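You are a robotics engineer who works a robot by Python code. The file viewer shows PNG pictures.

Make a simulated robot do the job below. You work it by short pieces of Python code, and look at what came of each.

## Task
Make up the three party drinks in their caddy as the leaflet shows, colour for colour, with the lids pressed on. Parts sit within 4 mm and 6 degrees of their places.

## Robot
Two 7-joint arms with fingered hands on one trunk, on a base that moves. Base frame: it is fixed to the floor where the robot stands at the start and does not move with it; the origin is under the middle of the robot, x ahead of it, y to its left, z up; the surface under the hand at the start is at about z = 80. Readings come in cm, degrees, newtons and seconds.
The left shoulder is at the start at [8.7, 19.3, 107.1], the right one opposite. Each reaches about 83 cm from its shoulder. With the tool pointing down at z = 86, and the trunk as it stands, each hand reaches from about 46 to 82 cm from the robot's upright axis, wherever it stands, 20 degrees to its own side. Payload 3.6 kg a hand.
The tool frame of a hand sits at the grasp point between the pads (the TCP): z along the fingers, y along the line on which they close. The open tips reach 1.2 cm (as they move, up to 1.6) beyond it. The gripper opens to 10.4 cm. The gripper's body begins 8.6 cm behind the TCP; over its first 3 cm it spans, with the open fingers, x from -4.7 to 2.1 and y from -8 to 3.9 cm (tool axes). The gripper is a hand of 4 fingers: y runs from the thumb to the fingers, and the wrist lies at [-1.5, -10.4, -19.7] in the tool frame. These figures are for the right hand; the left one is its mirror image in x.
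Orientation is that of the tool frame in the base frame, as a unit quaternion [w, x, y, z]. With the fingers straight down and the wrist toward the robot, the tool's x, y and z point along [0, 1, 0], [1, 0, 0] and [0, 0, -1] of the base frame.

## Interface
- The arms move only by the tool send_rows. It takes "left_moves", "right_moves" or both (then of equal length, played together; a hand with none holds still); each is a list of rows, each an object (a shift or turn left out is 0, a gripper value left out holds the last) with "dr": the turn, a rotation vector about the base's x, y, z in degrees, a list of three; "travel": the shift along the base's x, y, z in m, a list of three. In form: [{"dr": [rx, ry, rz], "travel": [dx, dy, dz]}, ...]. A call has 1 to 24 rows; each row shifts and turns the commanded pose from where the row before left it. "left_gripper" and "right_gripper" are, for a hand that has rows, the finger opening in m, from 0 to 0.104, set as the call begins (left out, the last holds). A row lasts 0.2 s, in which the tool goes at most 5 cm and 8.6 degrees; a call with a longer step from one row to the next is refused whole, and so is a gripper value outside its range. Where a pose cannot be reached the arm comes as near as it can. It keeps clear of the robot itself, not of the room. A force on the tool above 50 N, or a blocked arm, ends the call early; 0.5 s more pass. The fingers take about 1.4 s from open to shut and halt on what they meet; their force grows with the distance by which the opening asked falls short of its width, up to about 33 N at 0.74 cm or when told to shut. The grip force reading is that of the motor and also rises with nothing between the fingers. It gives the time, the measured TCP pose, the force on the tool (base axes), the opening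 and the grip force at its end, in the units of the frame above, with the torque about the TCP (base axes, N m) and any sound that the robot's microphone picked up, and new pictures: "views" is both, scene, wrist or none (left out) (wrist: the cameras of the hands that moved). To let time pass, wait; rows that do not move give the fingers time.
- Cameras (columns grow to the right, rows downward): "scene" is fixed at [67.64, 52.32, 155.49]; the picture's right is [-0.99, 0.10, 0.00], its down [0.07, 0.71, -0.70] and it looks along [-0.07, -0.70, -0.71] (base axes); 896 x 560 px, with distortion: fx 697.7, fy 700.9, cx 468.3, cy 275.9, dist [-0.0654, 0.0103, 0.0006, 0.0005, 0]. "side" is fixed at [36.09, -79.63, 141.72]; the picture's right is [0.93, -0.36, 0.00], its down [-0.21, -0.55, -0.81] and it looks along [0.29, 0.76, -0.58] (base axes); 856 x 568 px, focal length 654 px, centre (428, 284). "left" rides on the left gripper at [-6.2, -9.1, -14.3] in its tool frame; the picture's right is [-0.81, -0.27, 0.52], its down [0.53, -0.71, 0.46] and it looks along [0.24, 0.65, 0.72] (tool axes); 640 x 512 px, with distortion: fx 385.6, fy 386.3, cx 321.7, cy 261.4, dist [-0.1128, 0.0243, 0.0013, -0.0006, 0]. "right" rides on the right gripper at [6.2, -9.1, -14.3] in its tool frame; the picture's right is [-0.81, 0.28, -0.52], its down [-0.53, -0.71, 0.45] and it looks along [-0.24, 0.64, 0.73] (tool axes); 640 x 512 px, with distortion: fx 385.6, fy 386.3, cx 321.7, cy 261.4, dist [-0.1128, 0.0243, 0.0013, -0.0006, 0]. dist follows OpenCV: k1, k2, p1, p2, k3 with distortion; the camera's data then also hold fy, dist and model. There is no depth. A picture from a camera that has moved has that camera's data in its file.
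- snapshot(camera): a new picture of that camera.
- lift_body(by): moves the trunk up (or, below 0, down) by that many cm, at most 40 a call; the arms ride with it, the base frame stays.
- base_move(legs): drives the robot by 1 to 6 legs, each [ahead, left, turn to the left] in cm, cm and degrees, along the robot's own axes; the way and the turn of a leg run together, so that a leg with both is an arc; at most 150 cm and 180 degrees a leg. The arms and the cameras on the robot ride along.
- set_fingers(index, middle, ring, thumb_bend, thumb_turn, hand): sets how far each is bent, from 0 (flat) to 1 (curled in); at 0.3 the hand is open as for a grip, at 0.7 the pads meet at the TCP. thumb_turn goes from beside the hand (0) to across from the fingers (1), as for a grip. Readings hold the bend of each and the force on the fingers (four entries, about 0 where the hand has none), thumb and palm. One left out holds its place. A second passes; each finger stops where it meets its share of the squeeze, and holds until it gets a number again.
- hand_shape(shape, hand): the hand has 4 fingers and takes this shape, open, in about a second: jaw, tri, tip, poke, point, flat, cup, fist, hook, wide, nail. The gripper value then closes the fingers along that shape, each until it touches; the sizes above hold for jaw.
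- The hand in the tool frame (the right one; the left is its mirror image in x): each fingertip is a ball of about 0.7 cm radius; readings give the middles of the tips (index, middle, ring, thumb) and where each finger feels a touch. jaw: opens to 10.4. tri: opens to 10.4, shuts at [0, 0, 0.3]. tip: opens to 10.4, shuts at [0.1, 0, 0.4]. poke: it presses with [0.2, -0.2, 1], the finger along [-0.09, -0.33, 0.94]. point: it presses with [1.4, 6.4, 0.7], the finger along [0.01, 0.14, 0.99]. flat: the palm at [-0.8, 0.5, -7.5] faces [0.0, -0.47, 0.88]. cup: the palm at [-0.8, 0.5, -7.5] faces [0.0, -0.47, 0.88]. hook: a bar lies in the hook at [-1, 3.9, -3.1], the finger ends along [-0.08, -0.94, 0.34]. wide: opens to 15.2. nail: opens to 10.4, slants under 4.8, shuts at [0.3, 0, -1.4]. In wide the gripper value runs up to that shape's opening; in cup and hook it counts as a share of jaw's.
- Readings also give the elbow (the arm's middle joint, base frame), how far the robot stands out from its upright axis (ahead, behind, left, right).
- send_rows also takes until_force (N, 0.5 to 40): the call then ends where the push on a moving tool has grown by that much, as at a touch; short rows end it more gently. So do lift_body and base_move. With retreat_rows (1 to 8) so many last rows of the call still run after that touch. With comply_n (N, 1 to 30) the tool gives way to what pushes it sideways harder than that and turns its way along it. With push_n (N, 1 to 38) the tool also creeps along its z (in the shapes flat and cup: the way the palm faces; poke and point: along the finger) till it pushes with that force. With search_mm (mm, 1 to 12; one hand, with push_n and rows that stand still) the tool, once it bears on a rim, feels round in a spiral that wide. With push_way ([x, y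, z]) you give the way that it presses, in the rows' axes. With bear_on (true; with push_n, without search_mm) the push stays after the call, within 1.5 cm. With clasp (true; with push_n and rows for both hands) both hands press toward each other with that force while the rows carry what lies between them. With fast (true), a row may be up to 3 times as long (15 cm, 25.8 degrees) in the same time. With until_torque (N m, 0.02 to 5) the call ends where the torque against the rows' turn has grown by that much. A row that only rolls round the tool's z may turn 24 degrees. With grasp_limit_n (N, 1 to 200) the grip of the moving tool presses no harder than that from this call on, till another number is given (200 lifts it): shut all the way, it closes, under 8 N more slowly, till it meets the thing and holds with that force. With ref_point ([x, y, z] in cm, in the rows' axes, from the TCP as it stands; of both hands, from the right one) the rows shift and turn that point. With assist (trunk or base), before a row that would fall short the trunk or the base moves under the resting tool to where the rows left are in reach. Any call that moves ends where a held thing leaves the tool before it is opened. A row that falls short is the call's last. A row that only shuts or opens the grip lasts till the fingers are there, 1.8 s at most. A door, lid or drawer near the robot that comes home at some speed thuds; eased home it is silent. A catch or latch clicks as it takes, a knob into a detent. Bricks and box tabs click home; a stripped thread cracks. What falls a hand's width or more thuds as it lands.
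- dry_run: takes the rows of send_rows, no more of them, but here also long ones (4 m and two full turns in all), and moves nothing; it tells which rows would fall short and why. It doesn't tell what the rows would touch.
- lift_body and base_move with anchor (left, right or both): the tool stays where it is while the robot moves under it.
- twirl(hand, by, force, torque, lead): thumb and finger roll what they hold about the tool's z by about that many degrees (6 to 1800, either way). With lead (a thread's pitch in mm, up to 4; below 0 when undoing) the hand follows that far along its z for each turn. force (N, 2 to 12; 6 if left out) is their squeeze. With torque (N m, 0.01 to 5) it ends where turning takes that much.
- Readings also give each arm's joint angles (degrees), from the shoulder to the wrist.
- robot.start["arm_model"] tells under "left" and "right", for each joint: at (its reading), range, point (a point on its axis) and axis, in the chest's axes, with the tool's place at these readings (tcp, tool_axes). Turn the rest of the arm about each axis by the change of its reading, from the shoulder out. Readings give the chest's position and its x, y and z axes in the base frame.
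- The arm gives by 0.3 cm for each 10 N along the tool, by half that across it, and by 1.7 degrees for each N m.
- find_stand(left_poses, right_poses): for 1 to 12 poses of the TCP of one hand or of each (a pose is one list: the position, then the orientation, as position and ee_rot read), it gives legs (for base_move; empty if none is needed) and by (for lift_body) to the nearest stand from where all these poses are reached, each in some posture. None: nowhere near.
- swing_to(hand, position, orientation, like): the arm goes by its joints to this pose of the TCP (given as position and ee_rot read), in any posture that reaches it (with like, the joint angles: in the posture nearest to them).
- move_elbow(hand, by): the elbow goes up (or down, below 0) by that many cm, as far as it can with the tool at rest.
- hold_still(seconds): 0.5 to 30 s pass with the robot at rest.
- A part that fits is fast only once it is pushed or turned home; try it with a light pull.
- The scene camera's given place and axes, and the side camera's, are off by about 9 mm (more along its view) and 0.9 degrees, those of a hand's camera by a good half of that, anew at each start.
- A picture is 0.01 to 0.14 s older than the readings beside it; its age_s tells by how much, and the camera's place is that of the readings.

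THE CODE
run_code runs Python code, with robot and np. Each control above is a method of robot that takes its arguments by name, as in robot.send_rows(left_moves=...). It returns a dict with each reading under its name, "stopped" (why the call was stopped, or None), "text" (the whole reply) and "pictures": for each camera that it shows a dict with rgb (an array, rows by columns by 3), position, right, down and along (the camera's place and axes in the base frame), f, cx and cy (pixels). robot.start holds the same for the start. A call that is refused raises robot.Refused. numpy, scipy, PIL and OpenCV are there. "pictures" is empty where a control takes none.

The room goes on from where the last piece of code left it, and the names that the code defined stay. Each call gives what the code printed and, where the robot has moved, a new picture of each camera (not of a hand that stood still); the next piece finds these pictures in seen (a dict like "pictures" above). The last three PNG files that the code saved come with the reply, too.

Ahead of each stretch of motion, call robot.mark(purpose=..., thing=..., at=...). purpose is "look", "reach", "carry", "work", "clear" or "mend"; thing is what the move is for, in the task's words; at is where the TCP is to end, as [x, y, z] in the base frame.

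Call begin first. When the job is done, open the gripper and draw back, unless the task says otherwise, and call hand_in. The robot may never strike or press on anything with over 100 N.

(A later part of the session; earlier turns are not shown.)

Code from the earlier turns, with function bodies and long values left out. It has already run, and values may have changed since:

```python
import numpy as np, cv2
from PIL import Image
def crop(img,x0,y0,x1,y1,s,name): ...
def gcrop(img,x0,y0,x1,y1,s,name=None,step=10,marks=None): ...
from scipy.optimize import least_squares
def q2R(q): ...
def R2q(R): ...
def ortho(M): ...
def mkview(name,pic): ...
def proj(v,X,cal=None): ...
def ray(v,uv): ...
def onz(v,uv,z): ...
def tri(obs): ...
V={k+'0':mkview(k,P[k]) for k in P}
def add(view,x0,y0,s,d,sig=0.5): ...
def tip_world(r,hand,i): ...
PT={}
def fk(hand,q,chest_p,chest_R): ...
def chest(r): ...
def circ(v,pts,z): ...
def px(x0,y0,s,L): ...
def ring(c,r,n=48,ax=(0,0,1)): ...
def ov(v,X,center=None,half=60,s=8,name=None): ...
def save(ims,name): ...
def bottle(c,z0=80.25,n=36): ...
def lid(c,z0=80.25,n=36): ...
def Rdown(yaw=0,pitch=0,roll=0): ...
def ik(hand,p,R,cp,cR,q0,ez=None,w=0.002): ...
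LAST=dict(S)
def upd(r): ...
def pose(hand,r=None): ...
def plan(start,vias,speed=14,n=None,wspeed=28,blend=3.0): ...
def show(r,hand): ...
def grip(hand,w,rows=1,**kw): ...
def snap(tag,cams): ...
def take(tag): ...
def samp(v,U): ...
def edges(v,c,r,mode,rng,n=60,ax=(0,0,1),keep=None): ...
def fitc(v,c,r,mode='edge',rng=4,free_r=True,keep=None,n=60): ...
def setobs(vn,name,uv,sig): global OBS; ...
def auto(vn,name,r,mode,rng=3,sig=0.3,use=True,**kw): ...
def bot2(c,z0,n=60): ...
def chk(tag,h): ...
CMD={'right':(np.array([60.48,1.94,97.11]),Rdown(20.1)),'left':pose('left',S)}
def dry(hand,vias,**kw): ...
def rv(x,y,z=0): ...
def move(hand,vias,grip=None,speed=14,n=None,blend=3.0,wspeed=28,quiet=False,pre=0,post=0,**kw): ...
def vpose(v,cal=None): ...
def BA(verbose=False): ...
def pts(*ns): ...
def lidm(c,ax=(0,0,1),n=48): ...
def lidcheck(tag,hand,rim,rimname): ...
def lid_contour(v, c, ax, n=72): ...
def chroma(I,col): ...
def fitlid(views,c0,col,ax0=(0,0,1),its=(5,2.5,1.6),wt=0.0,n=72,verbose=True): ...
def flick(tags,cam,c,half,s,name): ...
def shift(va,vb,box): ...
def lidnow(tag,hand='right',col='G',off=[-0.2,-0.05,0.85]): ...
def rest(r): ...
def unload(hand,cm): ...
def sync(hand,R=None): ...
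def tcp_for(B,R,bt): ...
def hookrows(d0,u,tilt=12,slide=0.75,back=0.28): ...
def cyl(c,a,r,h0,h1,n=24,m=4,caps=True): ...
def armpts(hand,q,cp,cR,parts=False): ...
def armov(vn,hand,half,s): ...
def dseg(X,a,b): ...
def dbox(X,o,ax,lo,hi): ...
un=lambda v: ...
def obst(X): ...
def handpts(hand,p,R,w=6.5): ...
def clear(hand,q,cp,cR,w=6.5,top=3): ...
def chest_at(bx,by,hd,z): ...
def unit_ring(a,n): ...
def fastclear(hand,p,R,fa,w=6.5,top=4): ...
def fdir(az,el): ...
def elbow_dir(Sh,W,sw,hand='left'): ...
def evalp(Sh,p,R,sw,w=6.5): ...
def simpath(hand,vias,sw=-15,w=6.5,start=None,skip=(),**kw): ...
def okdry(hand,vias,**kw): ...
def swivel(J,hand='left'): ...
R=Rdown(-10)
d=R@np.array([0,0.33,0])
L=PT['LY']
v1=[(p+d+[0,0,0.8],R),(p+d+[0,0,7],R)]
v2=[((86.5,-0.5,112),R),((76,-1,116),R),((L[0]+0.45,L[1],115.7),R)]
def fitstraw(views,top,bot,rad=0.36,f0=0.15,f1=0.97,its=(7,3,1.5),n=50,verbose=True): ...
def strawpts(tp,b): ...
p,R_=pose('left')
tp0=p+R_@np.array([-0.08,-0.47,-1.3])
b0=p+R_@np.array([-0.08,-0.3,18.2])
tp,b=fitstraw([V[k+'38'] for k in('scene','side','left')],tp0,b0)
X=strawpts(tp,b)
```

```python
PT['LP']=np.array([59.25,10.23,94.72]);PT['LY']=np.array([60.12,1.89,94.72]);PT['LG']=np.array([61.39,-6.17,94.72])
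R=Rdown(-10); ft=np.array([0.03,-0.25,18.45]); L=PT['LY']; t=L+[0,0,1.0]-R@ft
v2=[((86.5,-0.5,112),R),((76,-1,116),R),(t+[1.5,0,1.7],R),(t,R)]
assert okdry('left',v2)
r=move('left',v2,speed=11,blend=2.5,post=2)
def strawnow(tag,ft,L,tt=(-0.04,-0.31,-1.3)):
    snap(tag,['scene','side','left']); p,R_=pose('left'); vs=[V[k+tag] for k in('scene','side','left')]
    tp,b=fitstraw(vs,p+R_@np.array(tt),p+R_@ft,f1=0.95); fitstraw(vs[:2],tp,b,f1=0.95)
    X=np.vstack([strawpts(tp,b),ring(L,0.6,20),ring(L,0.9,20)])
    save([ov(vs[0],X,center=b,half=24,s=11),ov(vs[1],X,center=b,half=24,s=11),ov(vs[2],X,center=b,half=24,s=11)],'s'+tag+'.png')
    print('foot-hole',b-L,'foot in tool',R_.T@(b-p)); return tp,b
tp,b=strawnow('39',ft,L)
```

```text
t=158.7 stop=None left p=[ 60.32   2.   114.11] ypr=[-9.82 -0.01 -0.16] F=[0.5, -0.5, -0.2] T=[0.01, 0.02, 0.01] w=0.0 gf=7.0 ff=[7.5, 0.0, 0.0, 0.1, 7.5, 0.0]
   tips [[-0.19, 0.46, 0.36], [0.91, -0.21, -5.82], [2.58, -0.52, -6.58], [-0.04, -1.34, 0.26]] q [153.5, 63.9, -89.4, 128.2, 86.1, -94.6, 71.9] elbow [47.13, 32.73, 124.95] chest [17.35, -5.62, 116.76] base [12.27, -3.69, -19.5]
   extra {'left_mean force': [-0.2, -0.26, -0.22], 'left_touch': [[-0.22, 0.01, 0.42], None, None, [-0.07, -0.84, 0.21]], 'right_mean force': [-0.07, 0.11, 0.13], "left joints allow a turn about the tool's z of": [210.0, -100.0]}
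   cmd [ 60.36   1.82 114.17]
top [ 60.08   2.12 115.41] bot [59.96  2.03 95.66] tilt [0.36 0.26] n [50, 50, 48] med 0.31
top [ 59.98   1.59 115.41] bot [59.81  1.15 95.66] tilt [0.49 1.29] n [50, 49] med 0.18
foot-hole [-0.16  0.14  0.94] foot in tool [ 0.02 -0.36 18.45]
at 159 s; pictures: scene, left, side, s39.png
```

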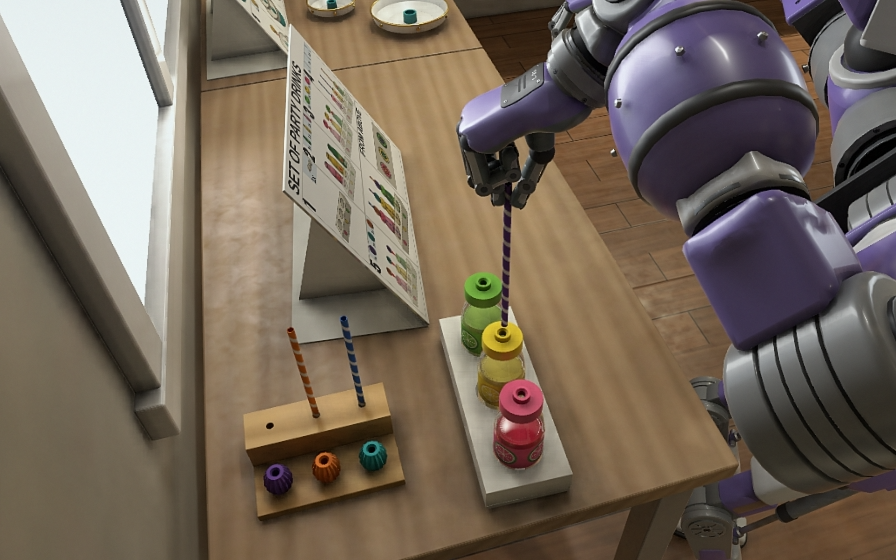

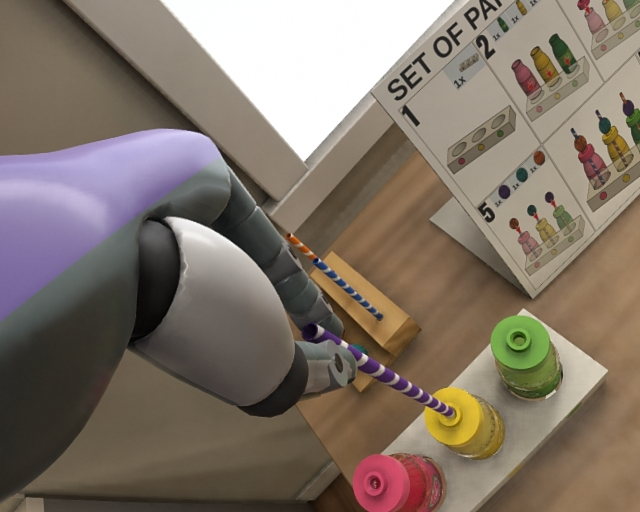

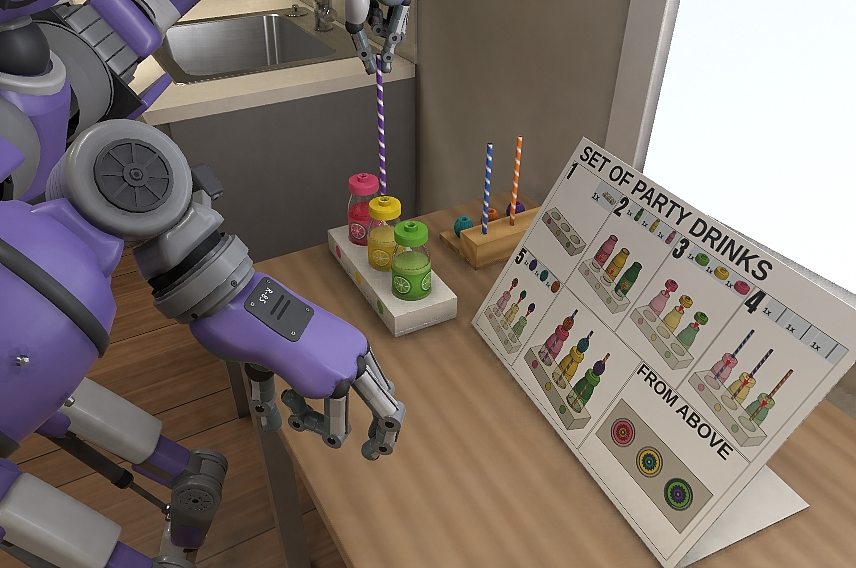

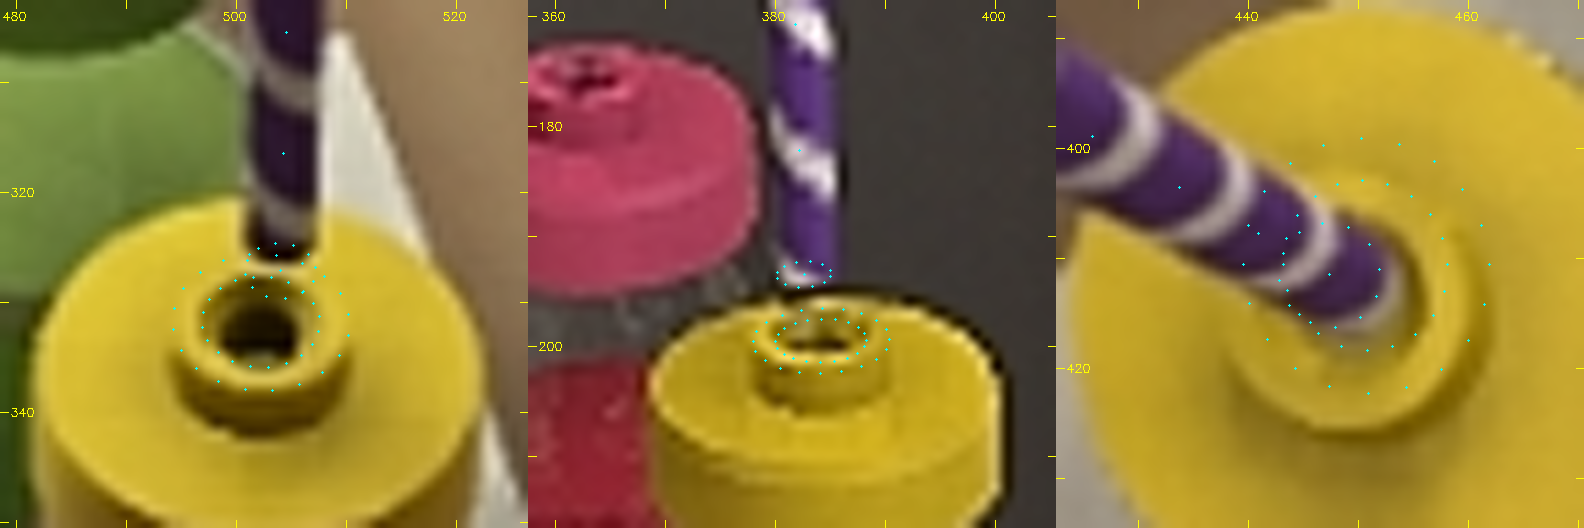

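```python
def rel(tag,L,foot,hole,cams=('scene','side','left'),hand='left'):
    vs=[V[k+tag] for k in cams]
    def f(X): return np.concatenate([((proj(v,X)-proj(v,L))-(np.array(a)-np.array(h))) for v,a,h in zip(vs,foot,hole)])
    s=least_squares(f,L+[0,0,1]); print('offset',s.x-L,'res',s.fun); return s.x-L
off=rel('39',L,[(504,324.3),(383,193.6),(451.2,412.3)],[(502.2,331.2),(384,199.0),(449.3,414.0)])
v=V['left39']
for k in 'PYG':
    o=fitc(v,PT['L'+k]-[0,0,.68],2.2,'edge',5); print(k,o[0]-PT['L'+k],o[1],o[2]-proj(v,PT['L'+k]-[0,0,.68]),o[3:])
a=V['left38']['rgb'][310:430,290:470]; b_=V['left39']['rgb'][310:430,290:470]
Image.fromarray(cv2.resize(np.hstack([a,b_]),None,fx=4.5,fy=4.5,interpolation=cv2.INTER_CUBIC)).save('cmp.png')
```

```text
offset [-0.22 -0.27  0.94] res [ 0.03 -0.55 -0.14  0.74 -0.48  0.12]
P [-0.06  0.29 -0.68] 2.2802844981778776 [-2.33  2.65] (40, np.float64(0.18629561123392505))
Y [-0.09  0.28 -0.68] 2.2638099480678173 [-2.01  2.97] (57, np.float64(0.20766229215756776))
G [-0.12  0.26 -0.68] 2.255741568892177 [-1.53  3.11] (57, np.float64(0.18017862379231162))
at 159 s; pictures: cmp.png
```

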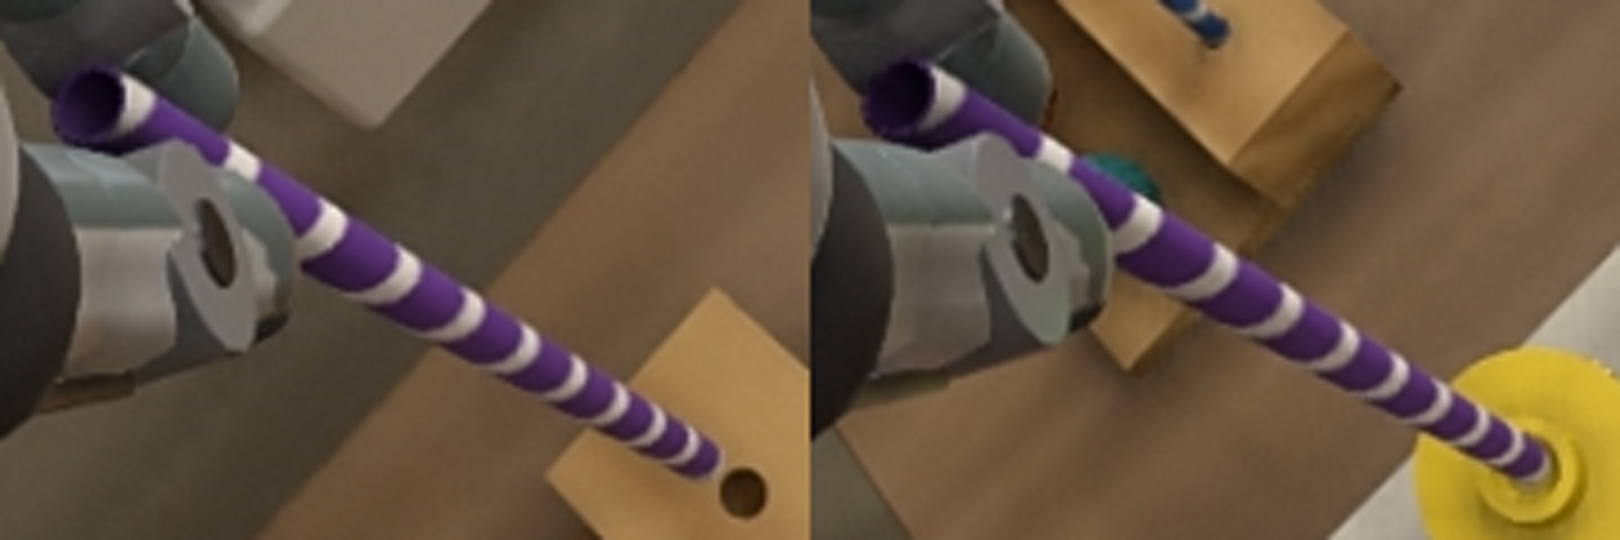

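```python
def align(v,pairs):
    P3=np.array([a for a,b in pairs]); U=np.array([b for a,b in pairs])
    def f(x): v['nu']=x; return np.r_[((proj(v,P3)-U)/0.4).ravel(),x/np.array([.08,.08,.08,.3,.3,.3])]
    s=least_squares(f,np.zeros(6)); f(s.x); print('nu',s.x,'res',np.abs(s.fun[:-6]).max()*0.4)
def alignlids(v,ks='PYG'):
    v['nu']=np.zeros(6); pr=[]
    for k in ks:
        c=PT['L'+k]-[0,0,.68]; o=fitc(v,c,2.25,'edge',5)
        if o[3]>30 and abs(o[1]-2.25)<0.08: pr.append((c,o[2]))
    align(v,pr); return len(pr)
alignlids(V['left39'])
vs=[V[k+'39'] for k in('scene','side','left')]
tp,b=fitstraw(vs,tp,b,f1=0.95); print(b-L)
def endov(vs,tp,b,L,name):
    ims=[]
    for v in vs:
        im=ov(v,np.vstack([ring(L,0.6,20),ring(L,0.9,20)]),center=b,half=20,s=13); c=proj(v,b); x0,y0=int(c[0]-20),int(c[1]-20)
        for m in proj(v,ring(b,0.36,16,tp-b)): cv2.circle(im,(int((m[0]-x0+.5)*13),int((m[1]-y0+.5)*13)),2,(255,0,0),-1)
        ims.append(im)
    save(ims,name)
endov(vs,tp,b,L,'e1.png'); endov(vs,tp,L+off,L,'e2.png')
```

```text
nu [ 0.03 -0.04  0.01  0.24  0.14 -0.3 ] res 0.10526818381566727
top [ 60.05   1.96 115.41] bot [59.91  1.72 95.66] tilt [0.42 0.71] n [50, 48, 47] med 0.21
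[-0.21 -0.17  0.94]
at 159 s; pictures: e1.png, e2.png
```

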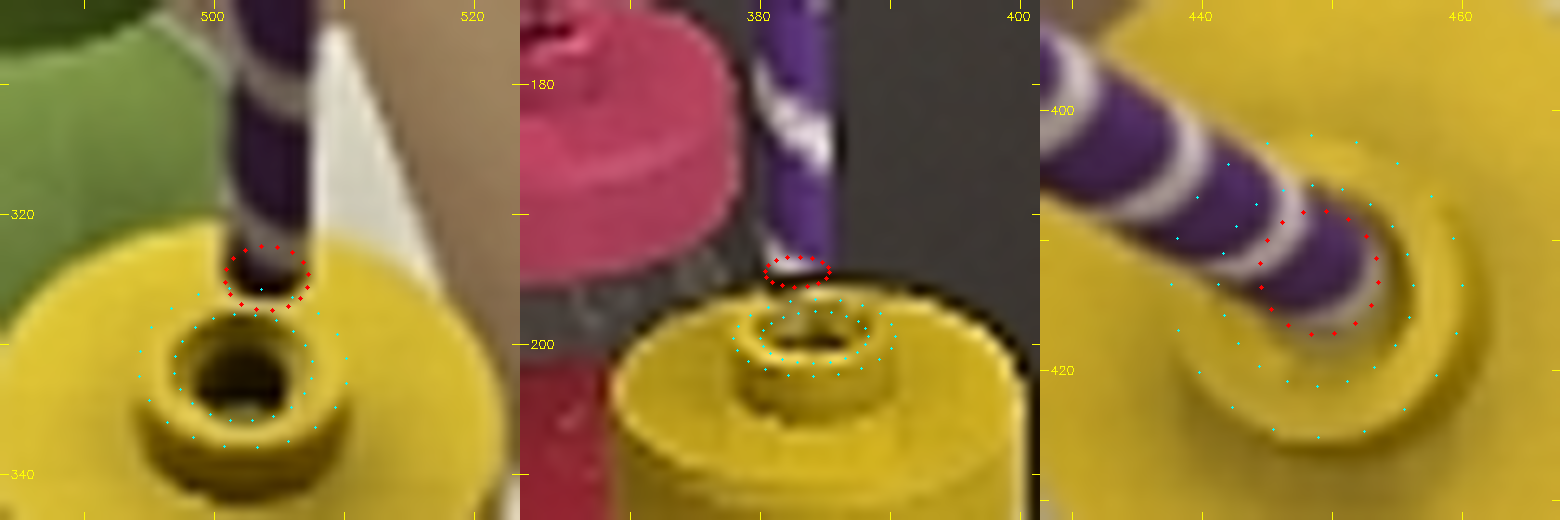

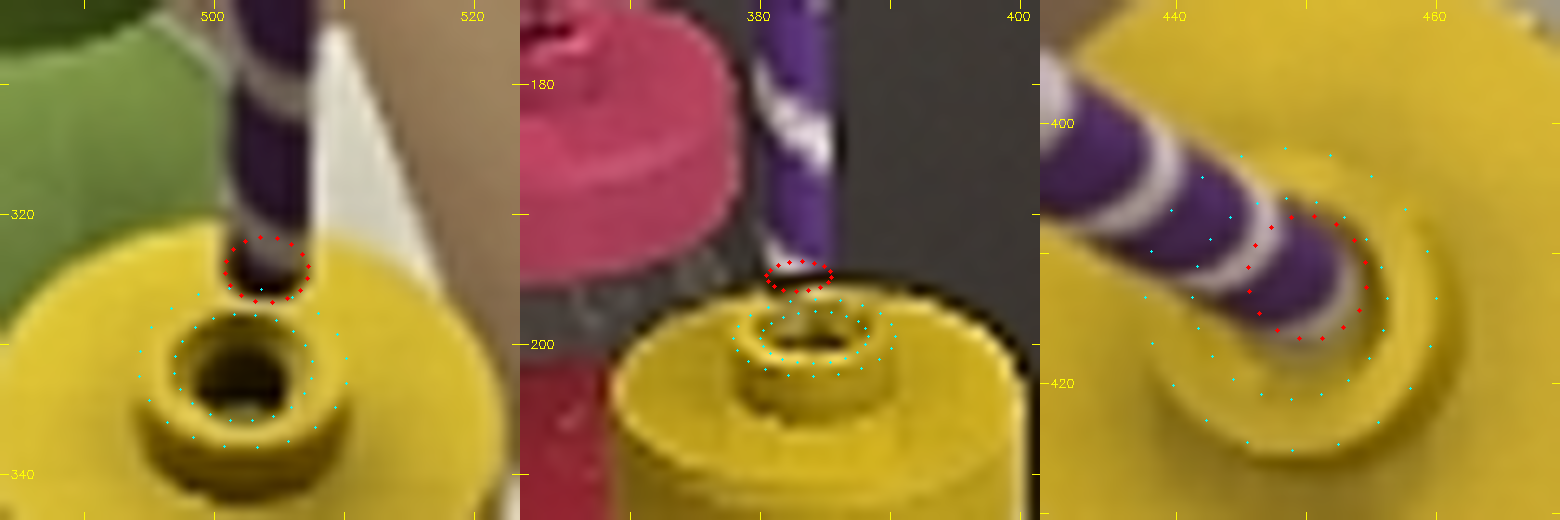

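```python
p=CMD['left'][0]; R=Rdown(-10)
r=move('left',[(p+[0.2,0.21,-0.4],R),(p+[0.2,0.21,-3.2],R)],speed=2.0,blend=0.2,until_force=2.2)
snap('40',['scene','side','left'])
save([ov(V[k+'40'],[],center=L,half=24,s=11) for k in('scene','side','left')],'e3.png')
```

```text
t=161.2 stop=None left p=[ 60.58   2.12 110.82] ypr=[-9.82 -0.01 -0.16] F=[0.5, 0.2, 0.3] T=[0.0, 0.04, 0.0] w=0.0 gf=6.8 ff=[7.5, 0.0, 0.0, 0.0, 7.5, 0.0]
   tips [[-0.19, 0.46, 0.36], [0.91, -0.21, -5.82], [2.58, -0.52, -6.58], [-0.04, -1.34, 0.26]] q [151.1, 65.9, -93.1, 131.8, 81.8, -91.0, 73.9] elbow [46.87, 33.22, 124.3] chest [17.29, -5.67, 116.95] base [12.27, -3.69, -19.5]
   extra {'left_touch': [[-0.22, -0.06, 0.35], None, None, [-0.09, -0.84, 0.19]], "left joints allow a turn about the tool's z of": [220.0, -120.0]}
   cmd [ 60.56   2.03 110.97]
at 161 s; pictures: scene, left, side, e3.png
```

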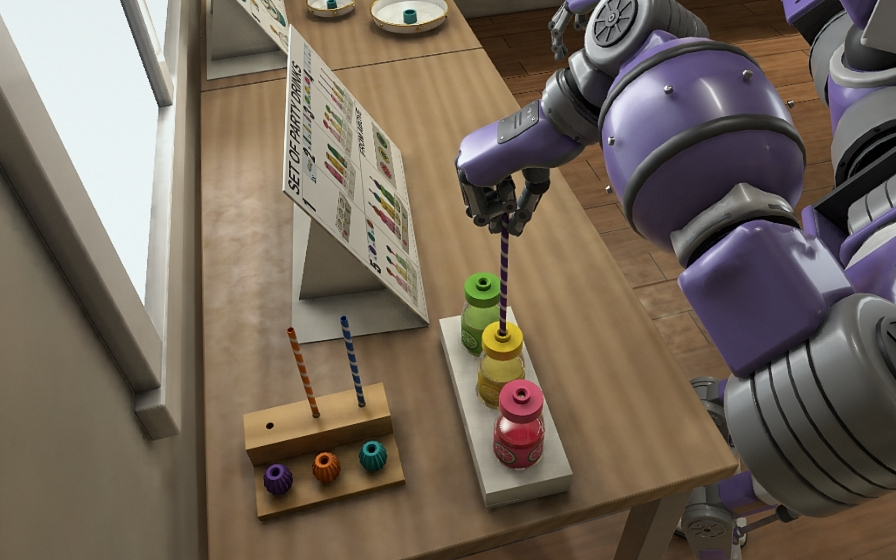

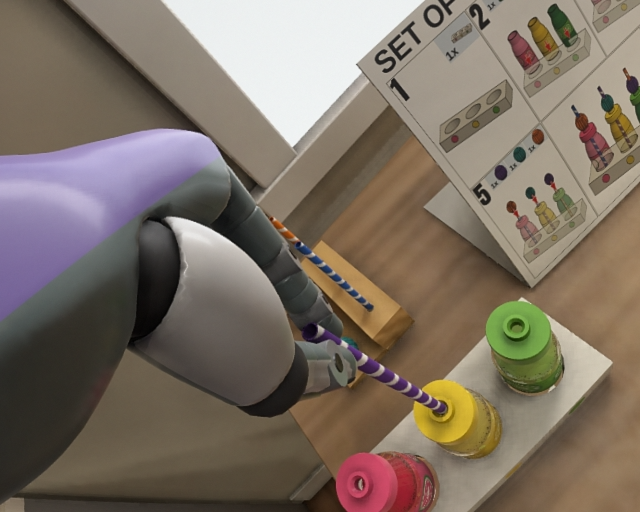

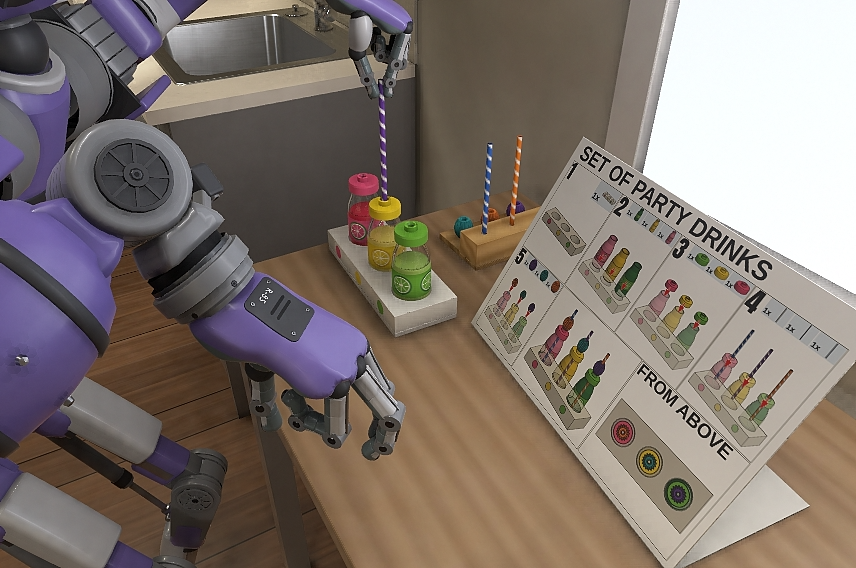

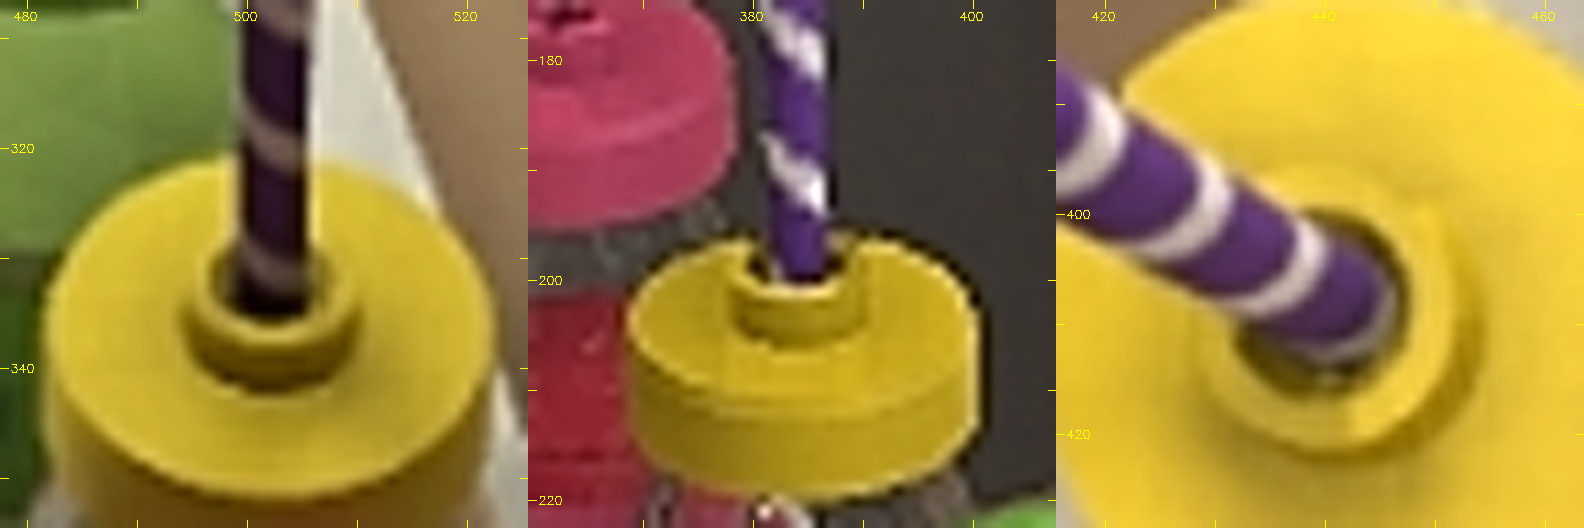

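```python
p=CMD['left'][0]; vias=[(p+[-0.1,-0.17,-11.9],R)]
assert okdry('left',vias)
r=move('left',vias,n=22,until_force=2.2)
```

```text
t=166.8 stop=stopped in row 21 (left hand): the force on the tool changed by as much as was asked; the commanded pose now lies on the row's line, as far along as the tool got left p=[60.49  2.01 99.73] ypr=[-9.82 -0.01 -0.16] F=[-0.5, 0.2, 1.4] T=[-0.01, -0.02, -0.02] w=0.0 gf=7.2 ff=[8.1, 0.1, 0.0, 0.0, 8.1, 0.0]
   tips [[-0.2, 0.52, 0.35], [0.91, -0.21, -5.82], [2.58, -0.52, -6.58], [0.01, -1.28, 0.3]] q [136.1, 68.9, -101.2, 139.6, 61.4, -82.5, 82.4] elbow [46.98, 34.03, 119.75] chest [17.21, -5.72, 117.18] base [12.27, -3.69, -19.5]
   extra {'left_touch': [[-0.02, 0.0, 0.39], None, None, [-0.02, -0.75, 0.32]], "left joints allow a turn about the tool's z of": [240.0, -90.0], 'stopped in row 21 (left hand)': "the force on the tool changed by as much as was asked; the commanded pose now lies on the row's line, as far along as the tool got"}
   cmd [60.47  1.87 99.73]
at 167 s; pictures: scene, left, side
```

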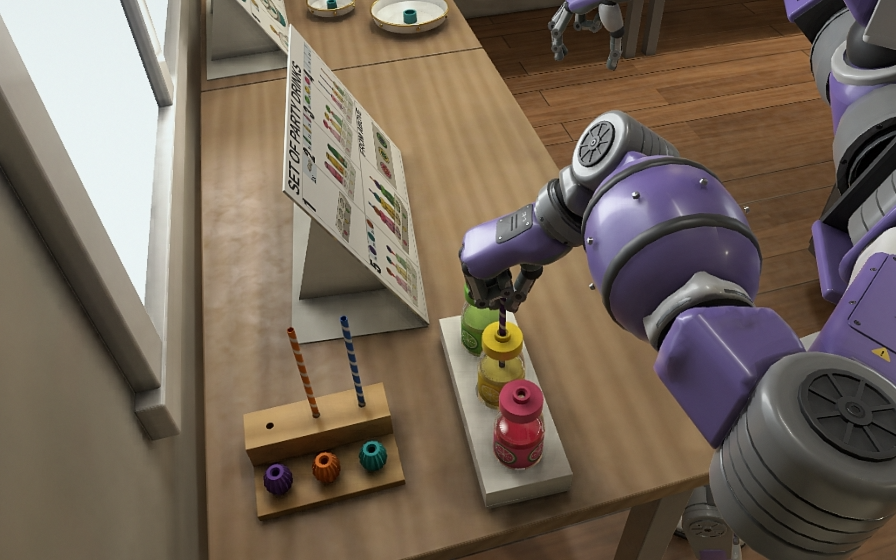

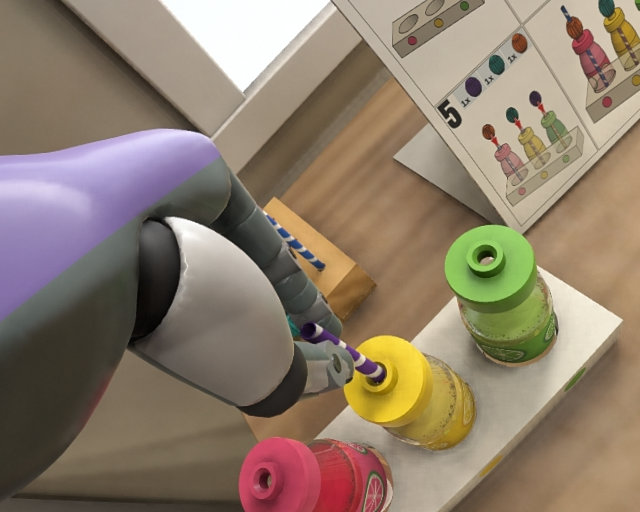

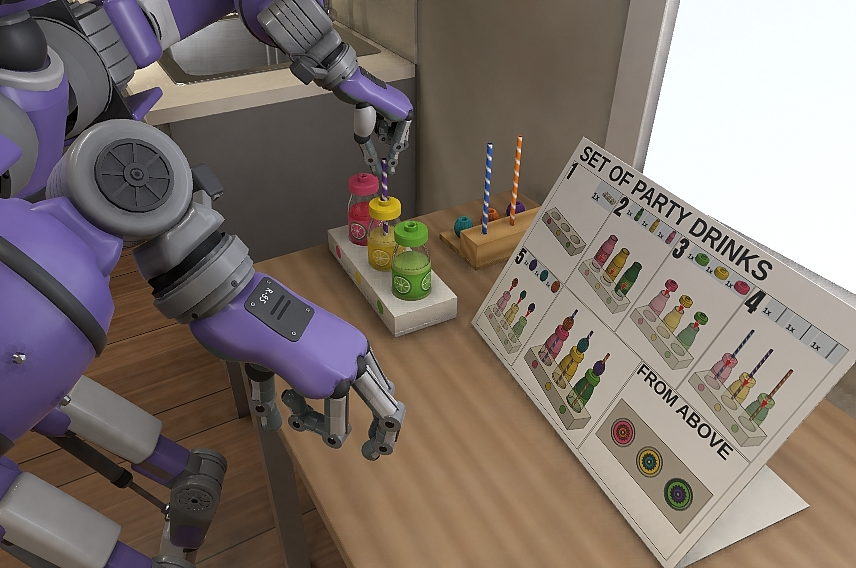

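```python
take('41')
robot.mark(purpose='clear',thing='purple straw',at=[60.5,1.9,104.5])
r=grip('left',2.8)
def tostraw(k):
    R=Rdown(-10); p=CMD['left'][0]; s=PT[k+'t']+R@np.array([0.04,0.25,0])
    vias=[((p[0],p[1],105),R),((s[0],s[1],105),R),((s[0],s[1],99.2),R)]
    assert okdry('left',vias)
    return move('left',vias,speed=12,blend=2.2,post=2)
robot.mark(purpose='reach',thing='orange straw',at=[82.7,3.95,99.2])
r=tostraw('sO')
snap('42',['left']); v=V['left42']; p,R_=pose('left')
tt=[tip_world(LAST,'left',i) for i in(0,3)]
ov(v,np.vstack([ring(PT['sOt'],.36,12),ring(PT['sOb'],.36,12),tt,np.linspace(*tt,9)]),center=(370,360),half=90,s=6,name='a42.png');
```

```text
t=168.6 stop=None left p=[60.48  2.02 99.73] ypr=[-9.82 -0.01 -0.16] F=[0.2, 0.2, 0.1] T=[-0.03, 0.02, -0.05] w=2.74 gf=0.2 ff=[0.1, 0.0, 0.0, 0.1, 0.0, 0.0]
   tips [[-0.03, 2.2, 0.35], [0.86, -0.45, -4.77], [2.52, -0.69, -5.56], [0.0, -2.22, 0.33]] q [136.1, 68.9, -101.2, 139.6, 61.4, -82.5, 82.5] elbow [46.98, 34.03, 119.75] chest [17.23, -5.72, 117.18] base [12.27, -3.69, -19.5]
   extra {'left_mean force': [0.16, 0.24, 0.48], 'right_mean force': [-0.13, -0.02, 0.16], "left joints allow a turn about the tool's z of": [240.0, -90.0]}
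t=172.3 stop=None left p=[82.85  3.98 99.16] ypr=[-9.82 -0.01 -0.16] F=[-0.3, -0.1, 0.1] T=[0.01, -0.01, 0.01] w=2.69 gf=0.1 ff=[0.1, 0.0, 0.0, 0.1, 0.0, 0.0]
   tips [[0.01, 2.16, 0.37], [0.76, -0.37, -4.74], [2.52, -0.69, -5.56], [0.0, -2.22, 0.33]] q [128.3, 54.3, -99.0, 86.2, 69.4, -62.1, 47.6] elbow [52.3, 27.6, 119.09] chest [17.25, -5.64, 117.08] base [12.27, -3.69, -19.5]
   extra {'left_mean force': [0.2, 0.08, -0.34], 'right_mean force': [0.24, 0.03, -0.15], "left joints allow a turn about the tool's z of": [80.0, -100.0]}
   cmd [82.73  3.96 99.2 ]
at 172 s; pictures: scene, left, side, a42.png
```

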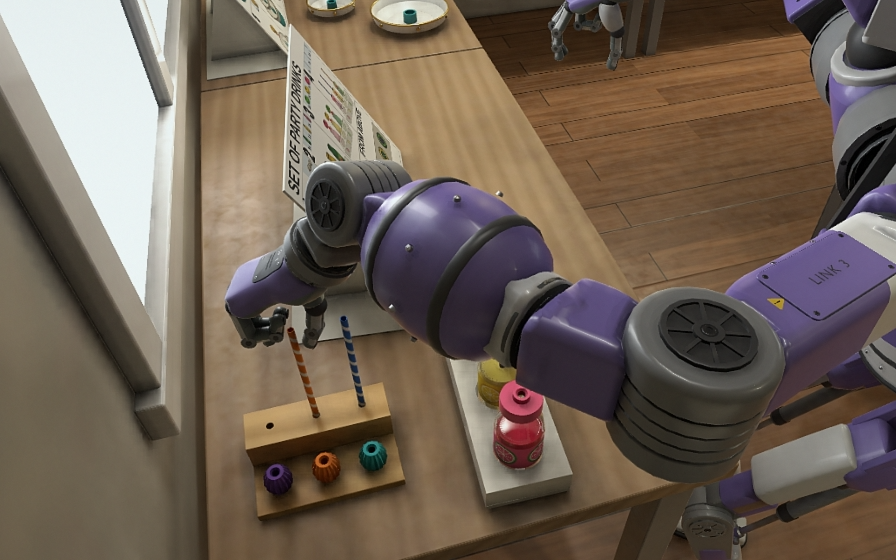

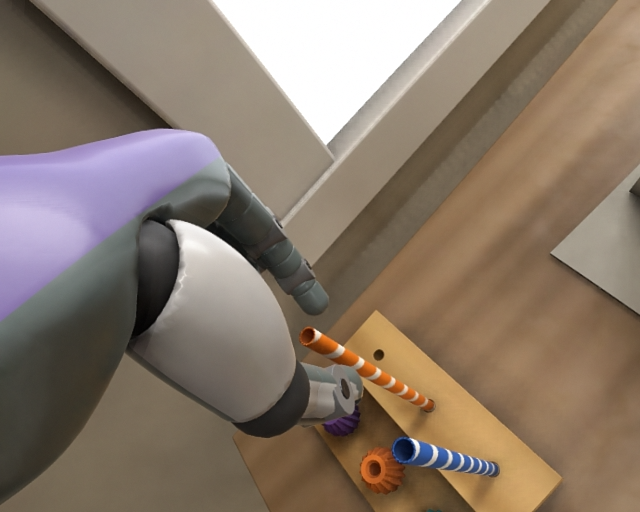

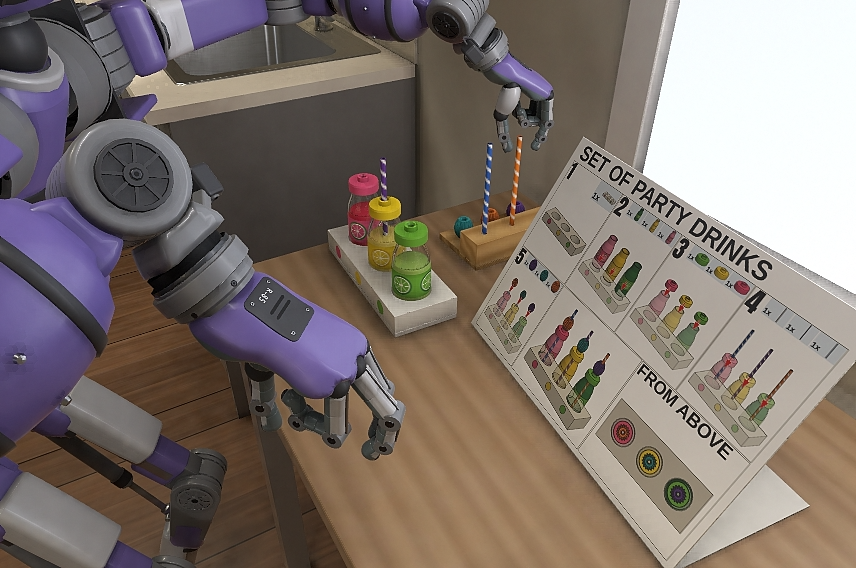

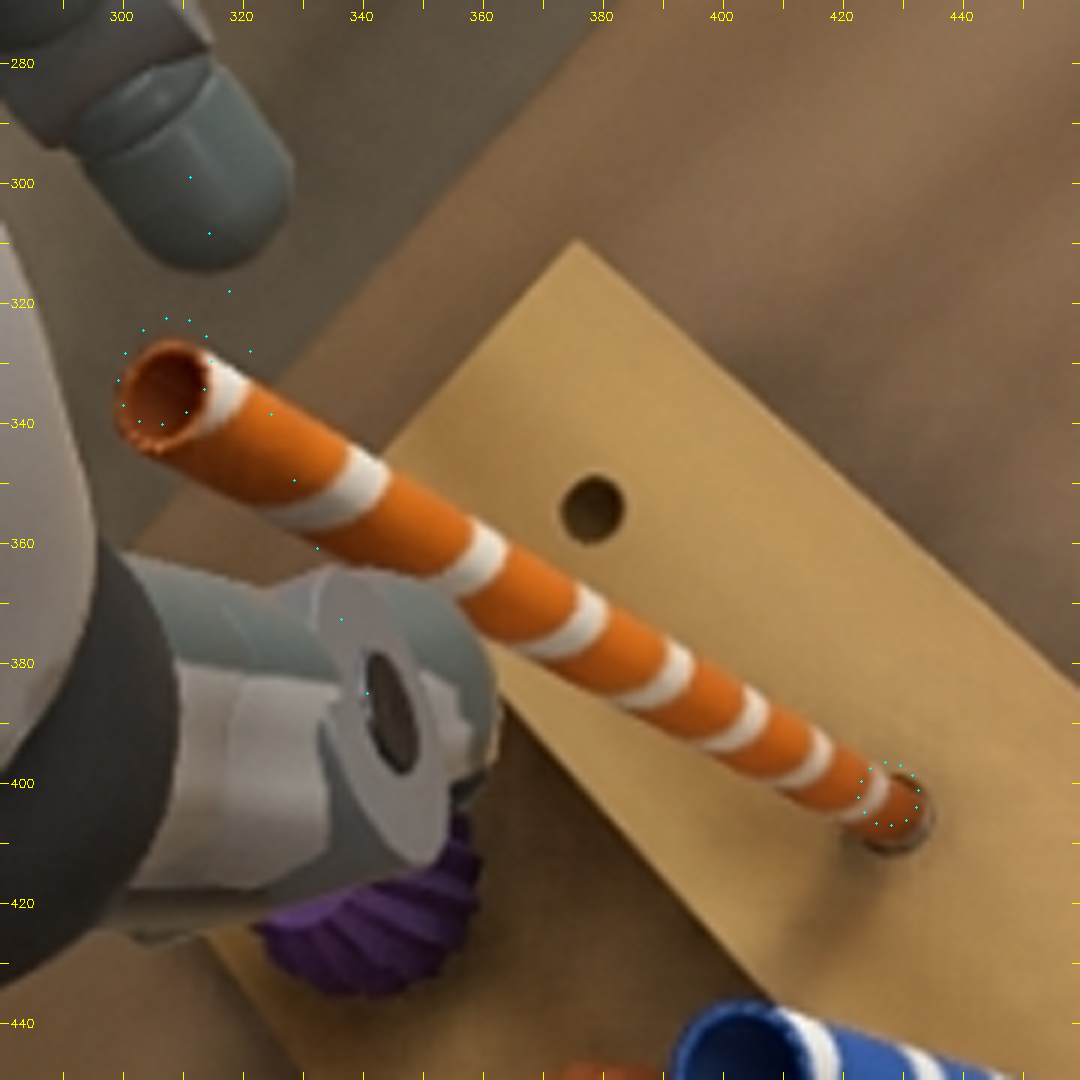

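```python
R=Rdown(-10); p=CMD['left'][0]
r=move('left',[(p+R@np.array([0.12,0,0]),R)],n=1,post=3,grip=0,grasp_limit_n=7)
assert r['left_finger forces'][0]>4 and r['left_fingertips'][0][1]-r['left_fingertips'][3][1]>1.6
L=PT['LG']; ft=np.array([-0.1,-0.4,18.35]); t=L+[0,0,1.0]-R@ft; p=CMD['left'][0]
robot.mark(purpose='carry',thing='orange straw',at=[float(t[0]),float(t[1]),99.7])
v1=[(p+[0,0,6.5],R)]; v2=[(p+[0,0,9],R),((80,-2.5,113),R),((70,-5,116),R),(t+[1.5,0,1.7],R),(t,R)]
assert okdry('left',v1+v2)
r=move('left',v1,speed=6)
assert r['left_finger forces'][0]>4
r=move('left',v2,speed=11,blend=2.5,post=2)
def strawnow(tag,ft,L,tt=(-0.04,-0.35,-1.3)):
    snap(tag,['scene','side','left']); p,R_=pose('left'); vs=[V[k+tag] for k in('scene','side','left')]
    n=alignlids(vs[2])
    tp,b=fitstraw(vs,p+R_@np.array(tt),p+R_@ft,f1=0.95,its=(9,4,1.5))
    endov(vs,tp,b,L,'e'+tag+'.png'); print(n,'foot-hole',b-L,'top-hole',tp-L); return tp,b
tp,b=strawnow('43',ft,L)
```

```text
t=173.6 stop=None left p=[82.84  4.07 99.11] ypr=[-9.82 -0.01 -0.16] F=[0.4, 0.2, 0.4] T=[0.0, -0.02, 0.03] w=0.08 gf=7.1 ff=[3.6, 0.1, 0.0, 0.1, 3.5, 0.0]
   tips [[-0.19, 0.61, 0.55], [0.95, -0.39, -4.76], [2.52, -0.69, -5.56], [0.07, -1.3, 0.36]] q [129.1, 54.6, -100.7, 86.4, 69.8, -61.3, 47.9] elbow [52.05, 27.62, 119.65] chest [17.34, -5.63, 117.16] base [12.27, -3.69, -19.5]
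   extra {'left_mean force': [0.19, -0.05, 0.03], 'left_touch': [[-0.21, 0.1, 0.45], None, None, [-0.13, -0.6, 0.32]], 'right_mean force': [-0.01, 0.15, -0.22], "left joints allow a turn about the tool's z of": [80.0, -100.0]}
   cmd [82.75  4.07 99.2 ]
Traceback (most recent call last):
  File "code78", line 4, in <module>
    assert r['left_finger forces'][0]>4 and r['left_fingertips'][0][1]-r['left_fingertips'][3][1]>1.6
           ^^^^^^^^^^^^^^^^^^^^^^^^^^^^^^^^^^^^^^^^^^^^^^^^^^^^^^^^^^^^^^^^^^^^^^^^^^^^^^^^^^^^^^^^^^
AssertionError
at 174 s; pictures: scene, left, side
```

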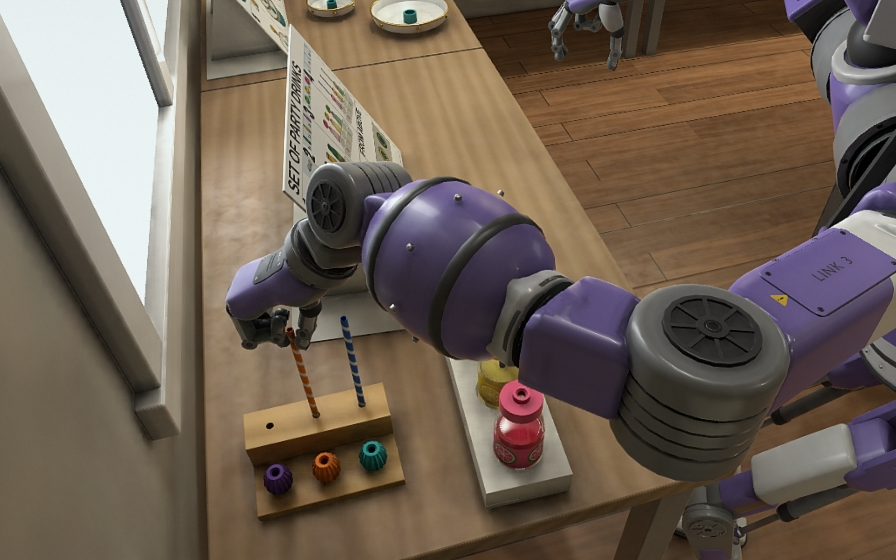

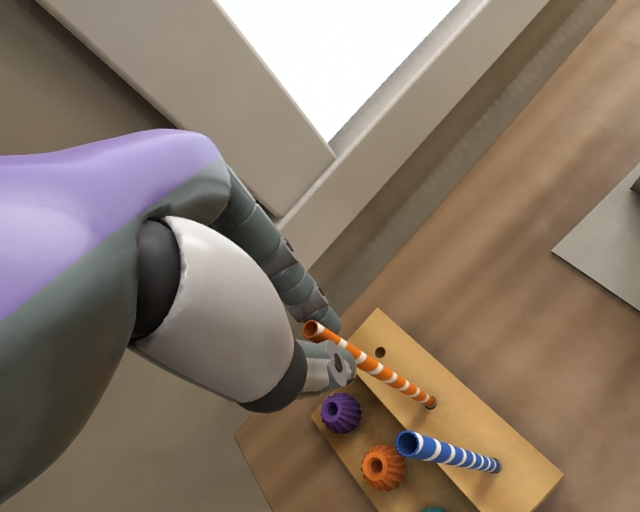

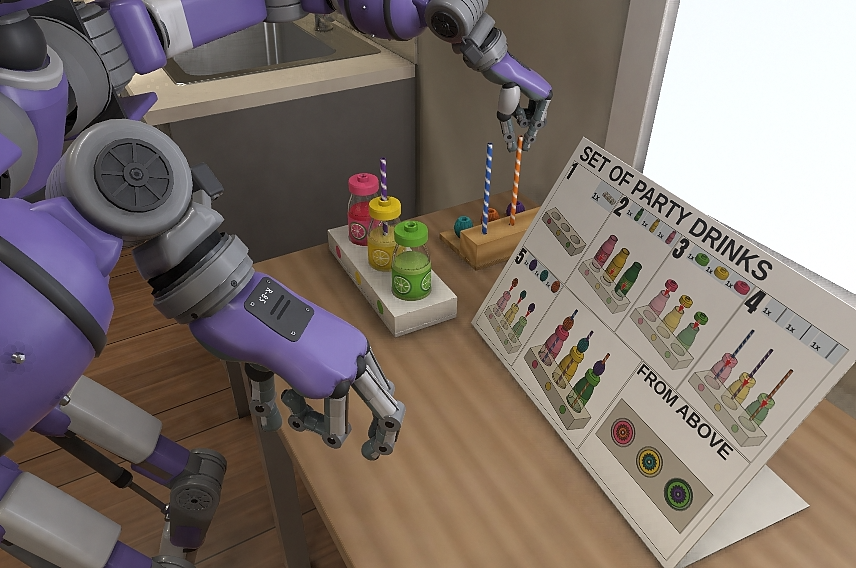

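```python
def strawnow(tag,ft,L,tt=(-0.04,-0.35,-1.3)):
    snap(tag,['scene','side','left']); p,R_=pose('left'); vs=[V[k+tag] for k in('scene','side','left')]
    n=alignlids(vs[2])
    tp,b=fitstraw(vs,p+R_@np.array(tt),p+R_@ft,f1=0.95,its=(9,4,1.5))
    endov(vs,tp,b,L,'e'+tag+'.png'); print(n,'foot-hole',b-L,'top-hole',tp-L); return tp,b
L=PT['LG']; ft=np.array([-0.15,-0.4,18.3]); t=L+[0,0,1.0]-R@ft; p=CMD['left'][0]
robot.mark(purpose='carry',thing='orange straw',at=[float(t[0]),float(t[1]),99.7])
v1=[(p+[0,0,6.5],R)]; v2=[(p+[0,0,9],R),((80,-2.5,113),R),((70,-5,116),R),(t+[1.5,0,1.7],R),(t,R)]
assert okdry('left',v1+v2)
r=move('left',v1,speed=6,pre=2)
assert r['left_finger forces'][0]>4
r=move('left',v2,speed=11,blend=2.5,post=2)
tp,b=strawnow('43',ft,L)
```

```text
t=175.9 stop=None left p=[ 82.81   4.1  105.95] ypr=[-9.98 -0.01 -0.16] F=[0.1, 1.3, -0.6] T=[-0.05, -0.02, 0.0] w=0.2 gf=6.9 ff=[7.4, 0.0, 0.0, 0.1, 7.4, 0.1]
   tips [[-0.25, 0.5, 0.43], [0.82, -0.23, -5.93], [2.52, -0.46, -6.57], [0.06, -1.22, 0.24]] q [134.2, 53.6, -96.4, 84.0, 74.3, -68.9, 43.0] elbow [52.0, 27.5, 121.47] chest [17.33, -5.63, 117.16] base [12.27, -3.69, -19.5]
   extra {'left_touch': [[-0.16, 0.07, 0.33], None, None, [-0.07, -0.58, 0.32]], "left joints allow a turn about the tool's z of": [80.0, -100.0]}
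   cmd [ 82.75   4.07 105.7 ]
t=179.8 stop=None left p=[ 61.74  -6.03 113.83] ypr=[-9.82 -0.01 -0.16] F=[0.5, 0.9, -0.1] T=[0.01, 0.06, -0.02] w=0.0 gf=2.4 ff=[3.8, 0.0, 0.0, 0.0, 3.7, 0.0]
   tips [[-0.22, 0.53, 0.55], [0.75, -0.32, -5.38], [2.5, -0.58, -6.12], [-0.18, -1.26, 0.28]] q [149.6, 48.3, -90.9, 120.4, 82.6, -92.8, 79.9] elbow [50.97, 25.85, 127.98] chest [17.33, -5.63, 117.2] base [12.27, -3.69, -19.5]
   extra {'left_mean force': [-0.35, -0.24, 0.15], 'left_touch': [[-0.3, 0.06, 0.41], None, None, [-0.29, -0.68, 0.31]], 'right_mean force': [-0.02, 0.09, -0.1], "left joints allow a turn about the tool's z of": [210.0, -130.0]}
   cmd [ 61.81  -6.09 114.02]
nu [ 0.02 -0.05  0.02  0.41  0.06 -0.28] res 0.1268224976182637
top [ 61.52  -6.32 115.13] bot [60.69 -6.38 95.53] tilt [2.44 0.18] n [50, 50, 50] med 0.21
2 foot-hole [-0.7  -0.21  0.81] top-hole [ 0.13 -0.15 20.41]
at 180 s; pictures: scene, left, side, e43.png
```

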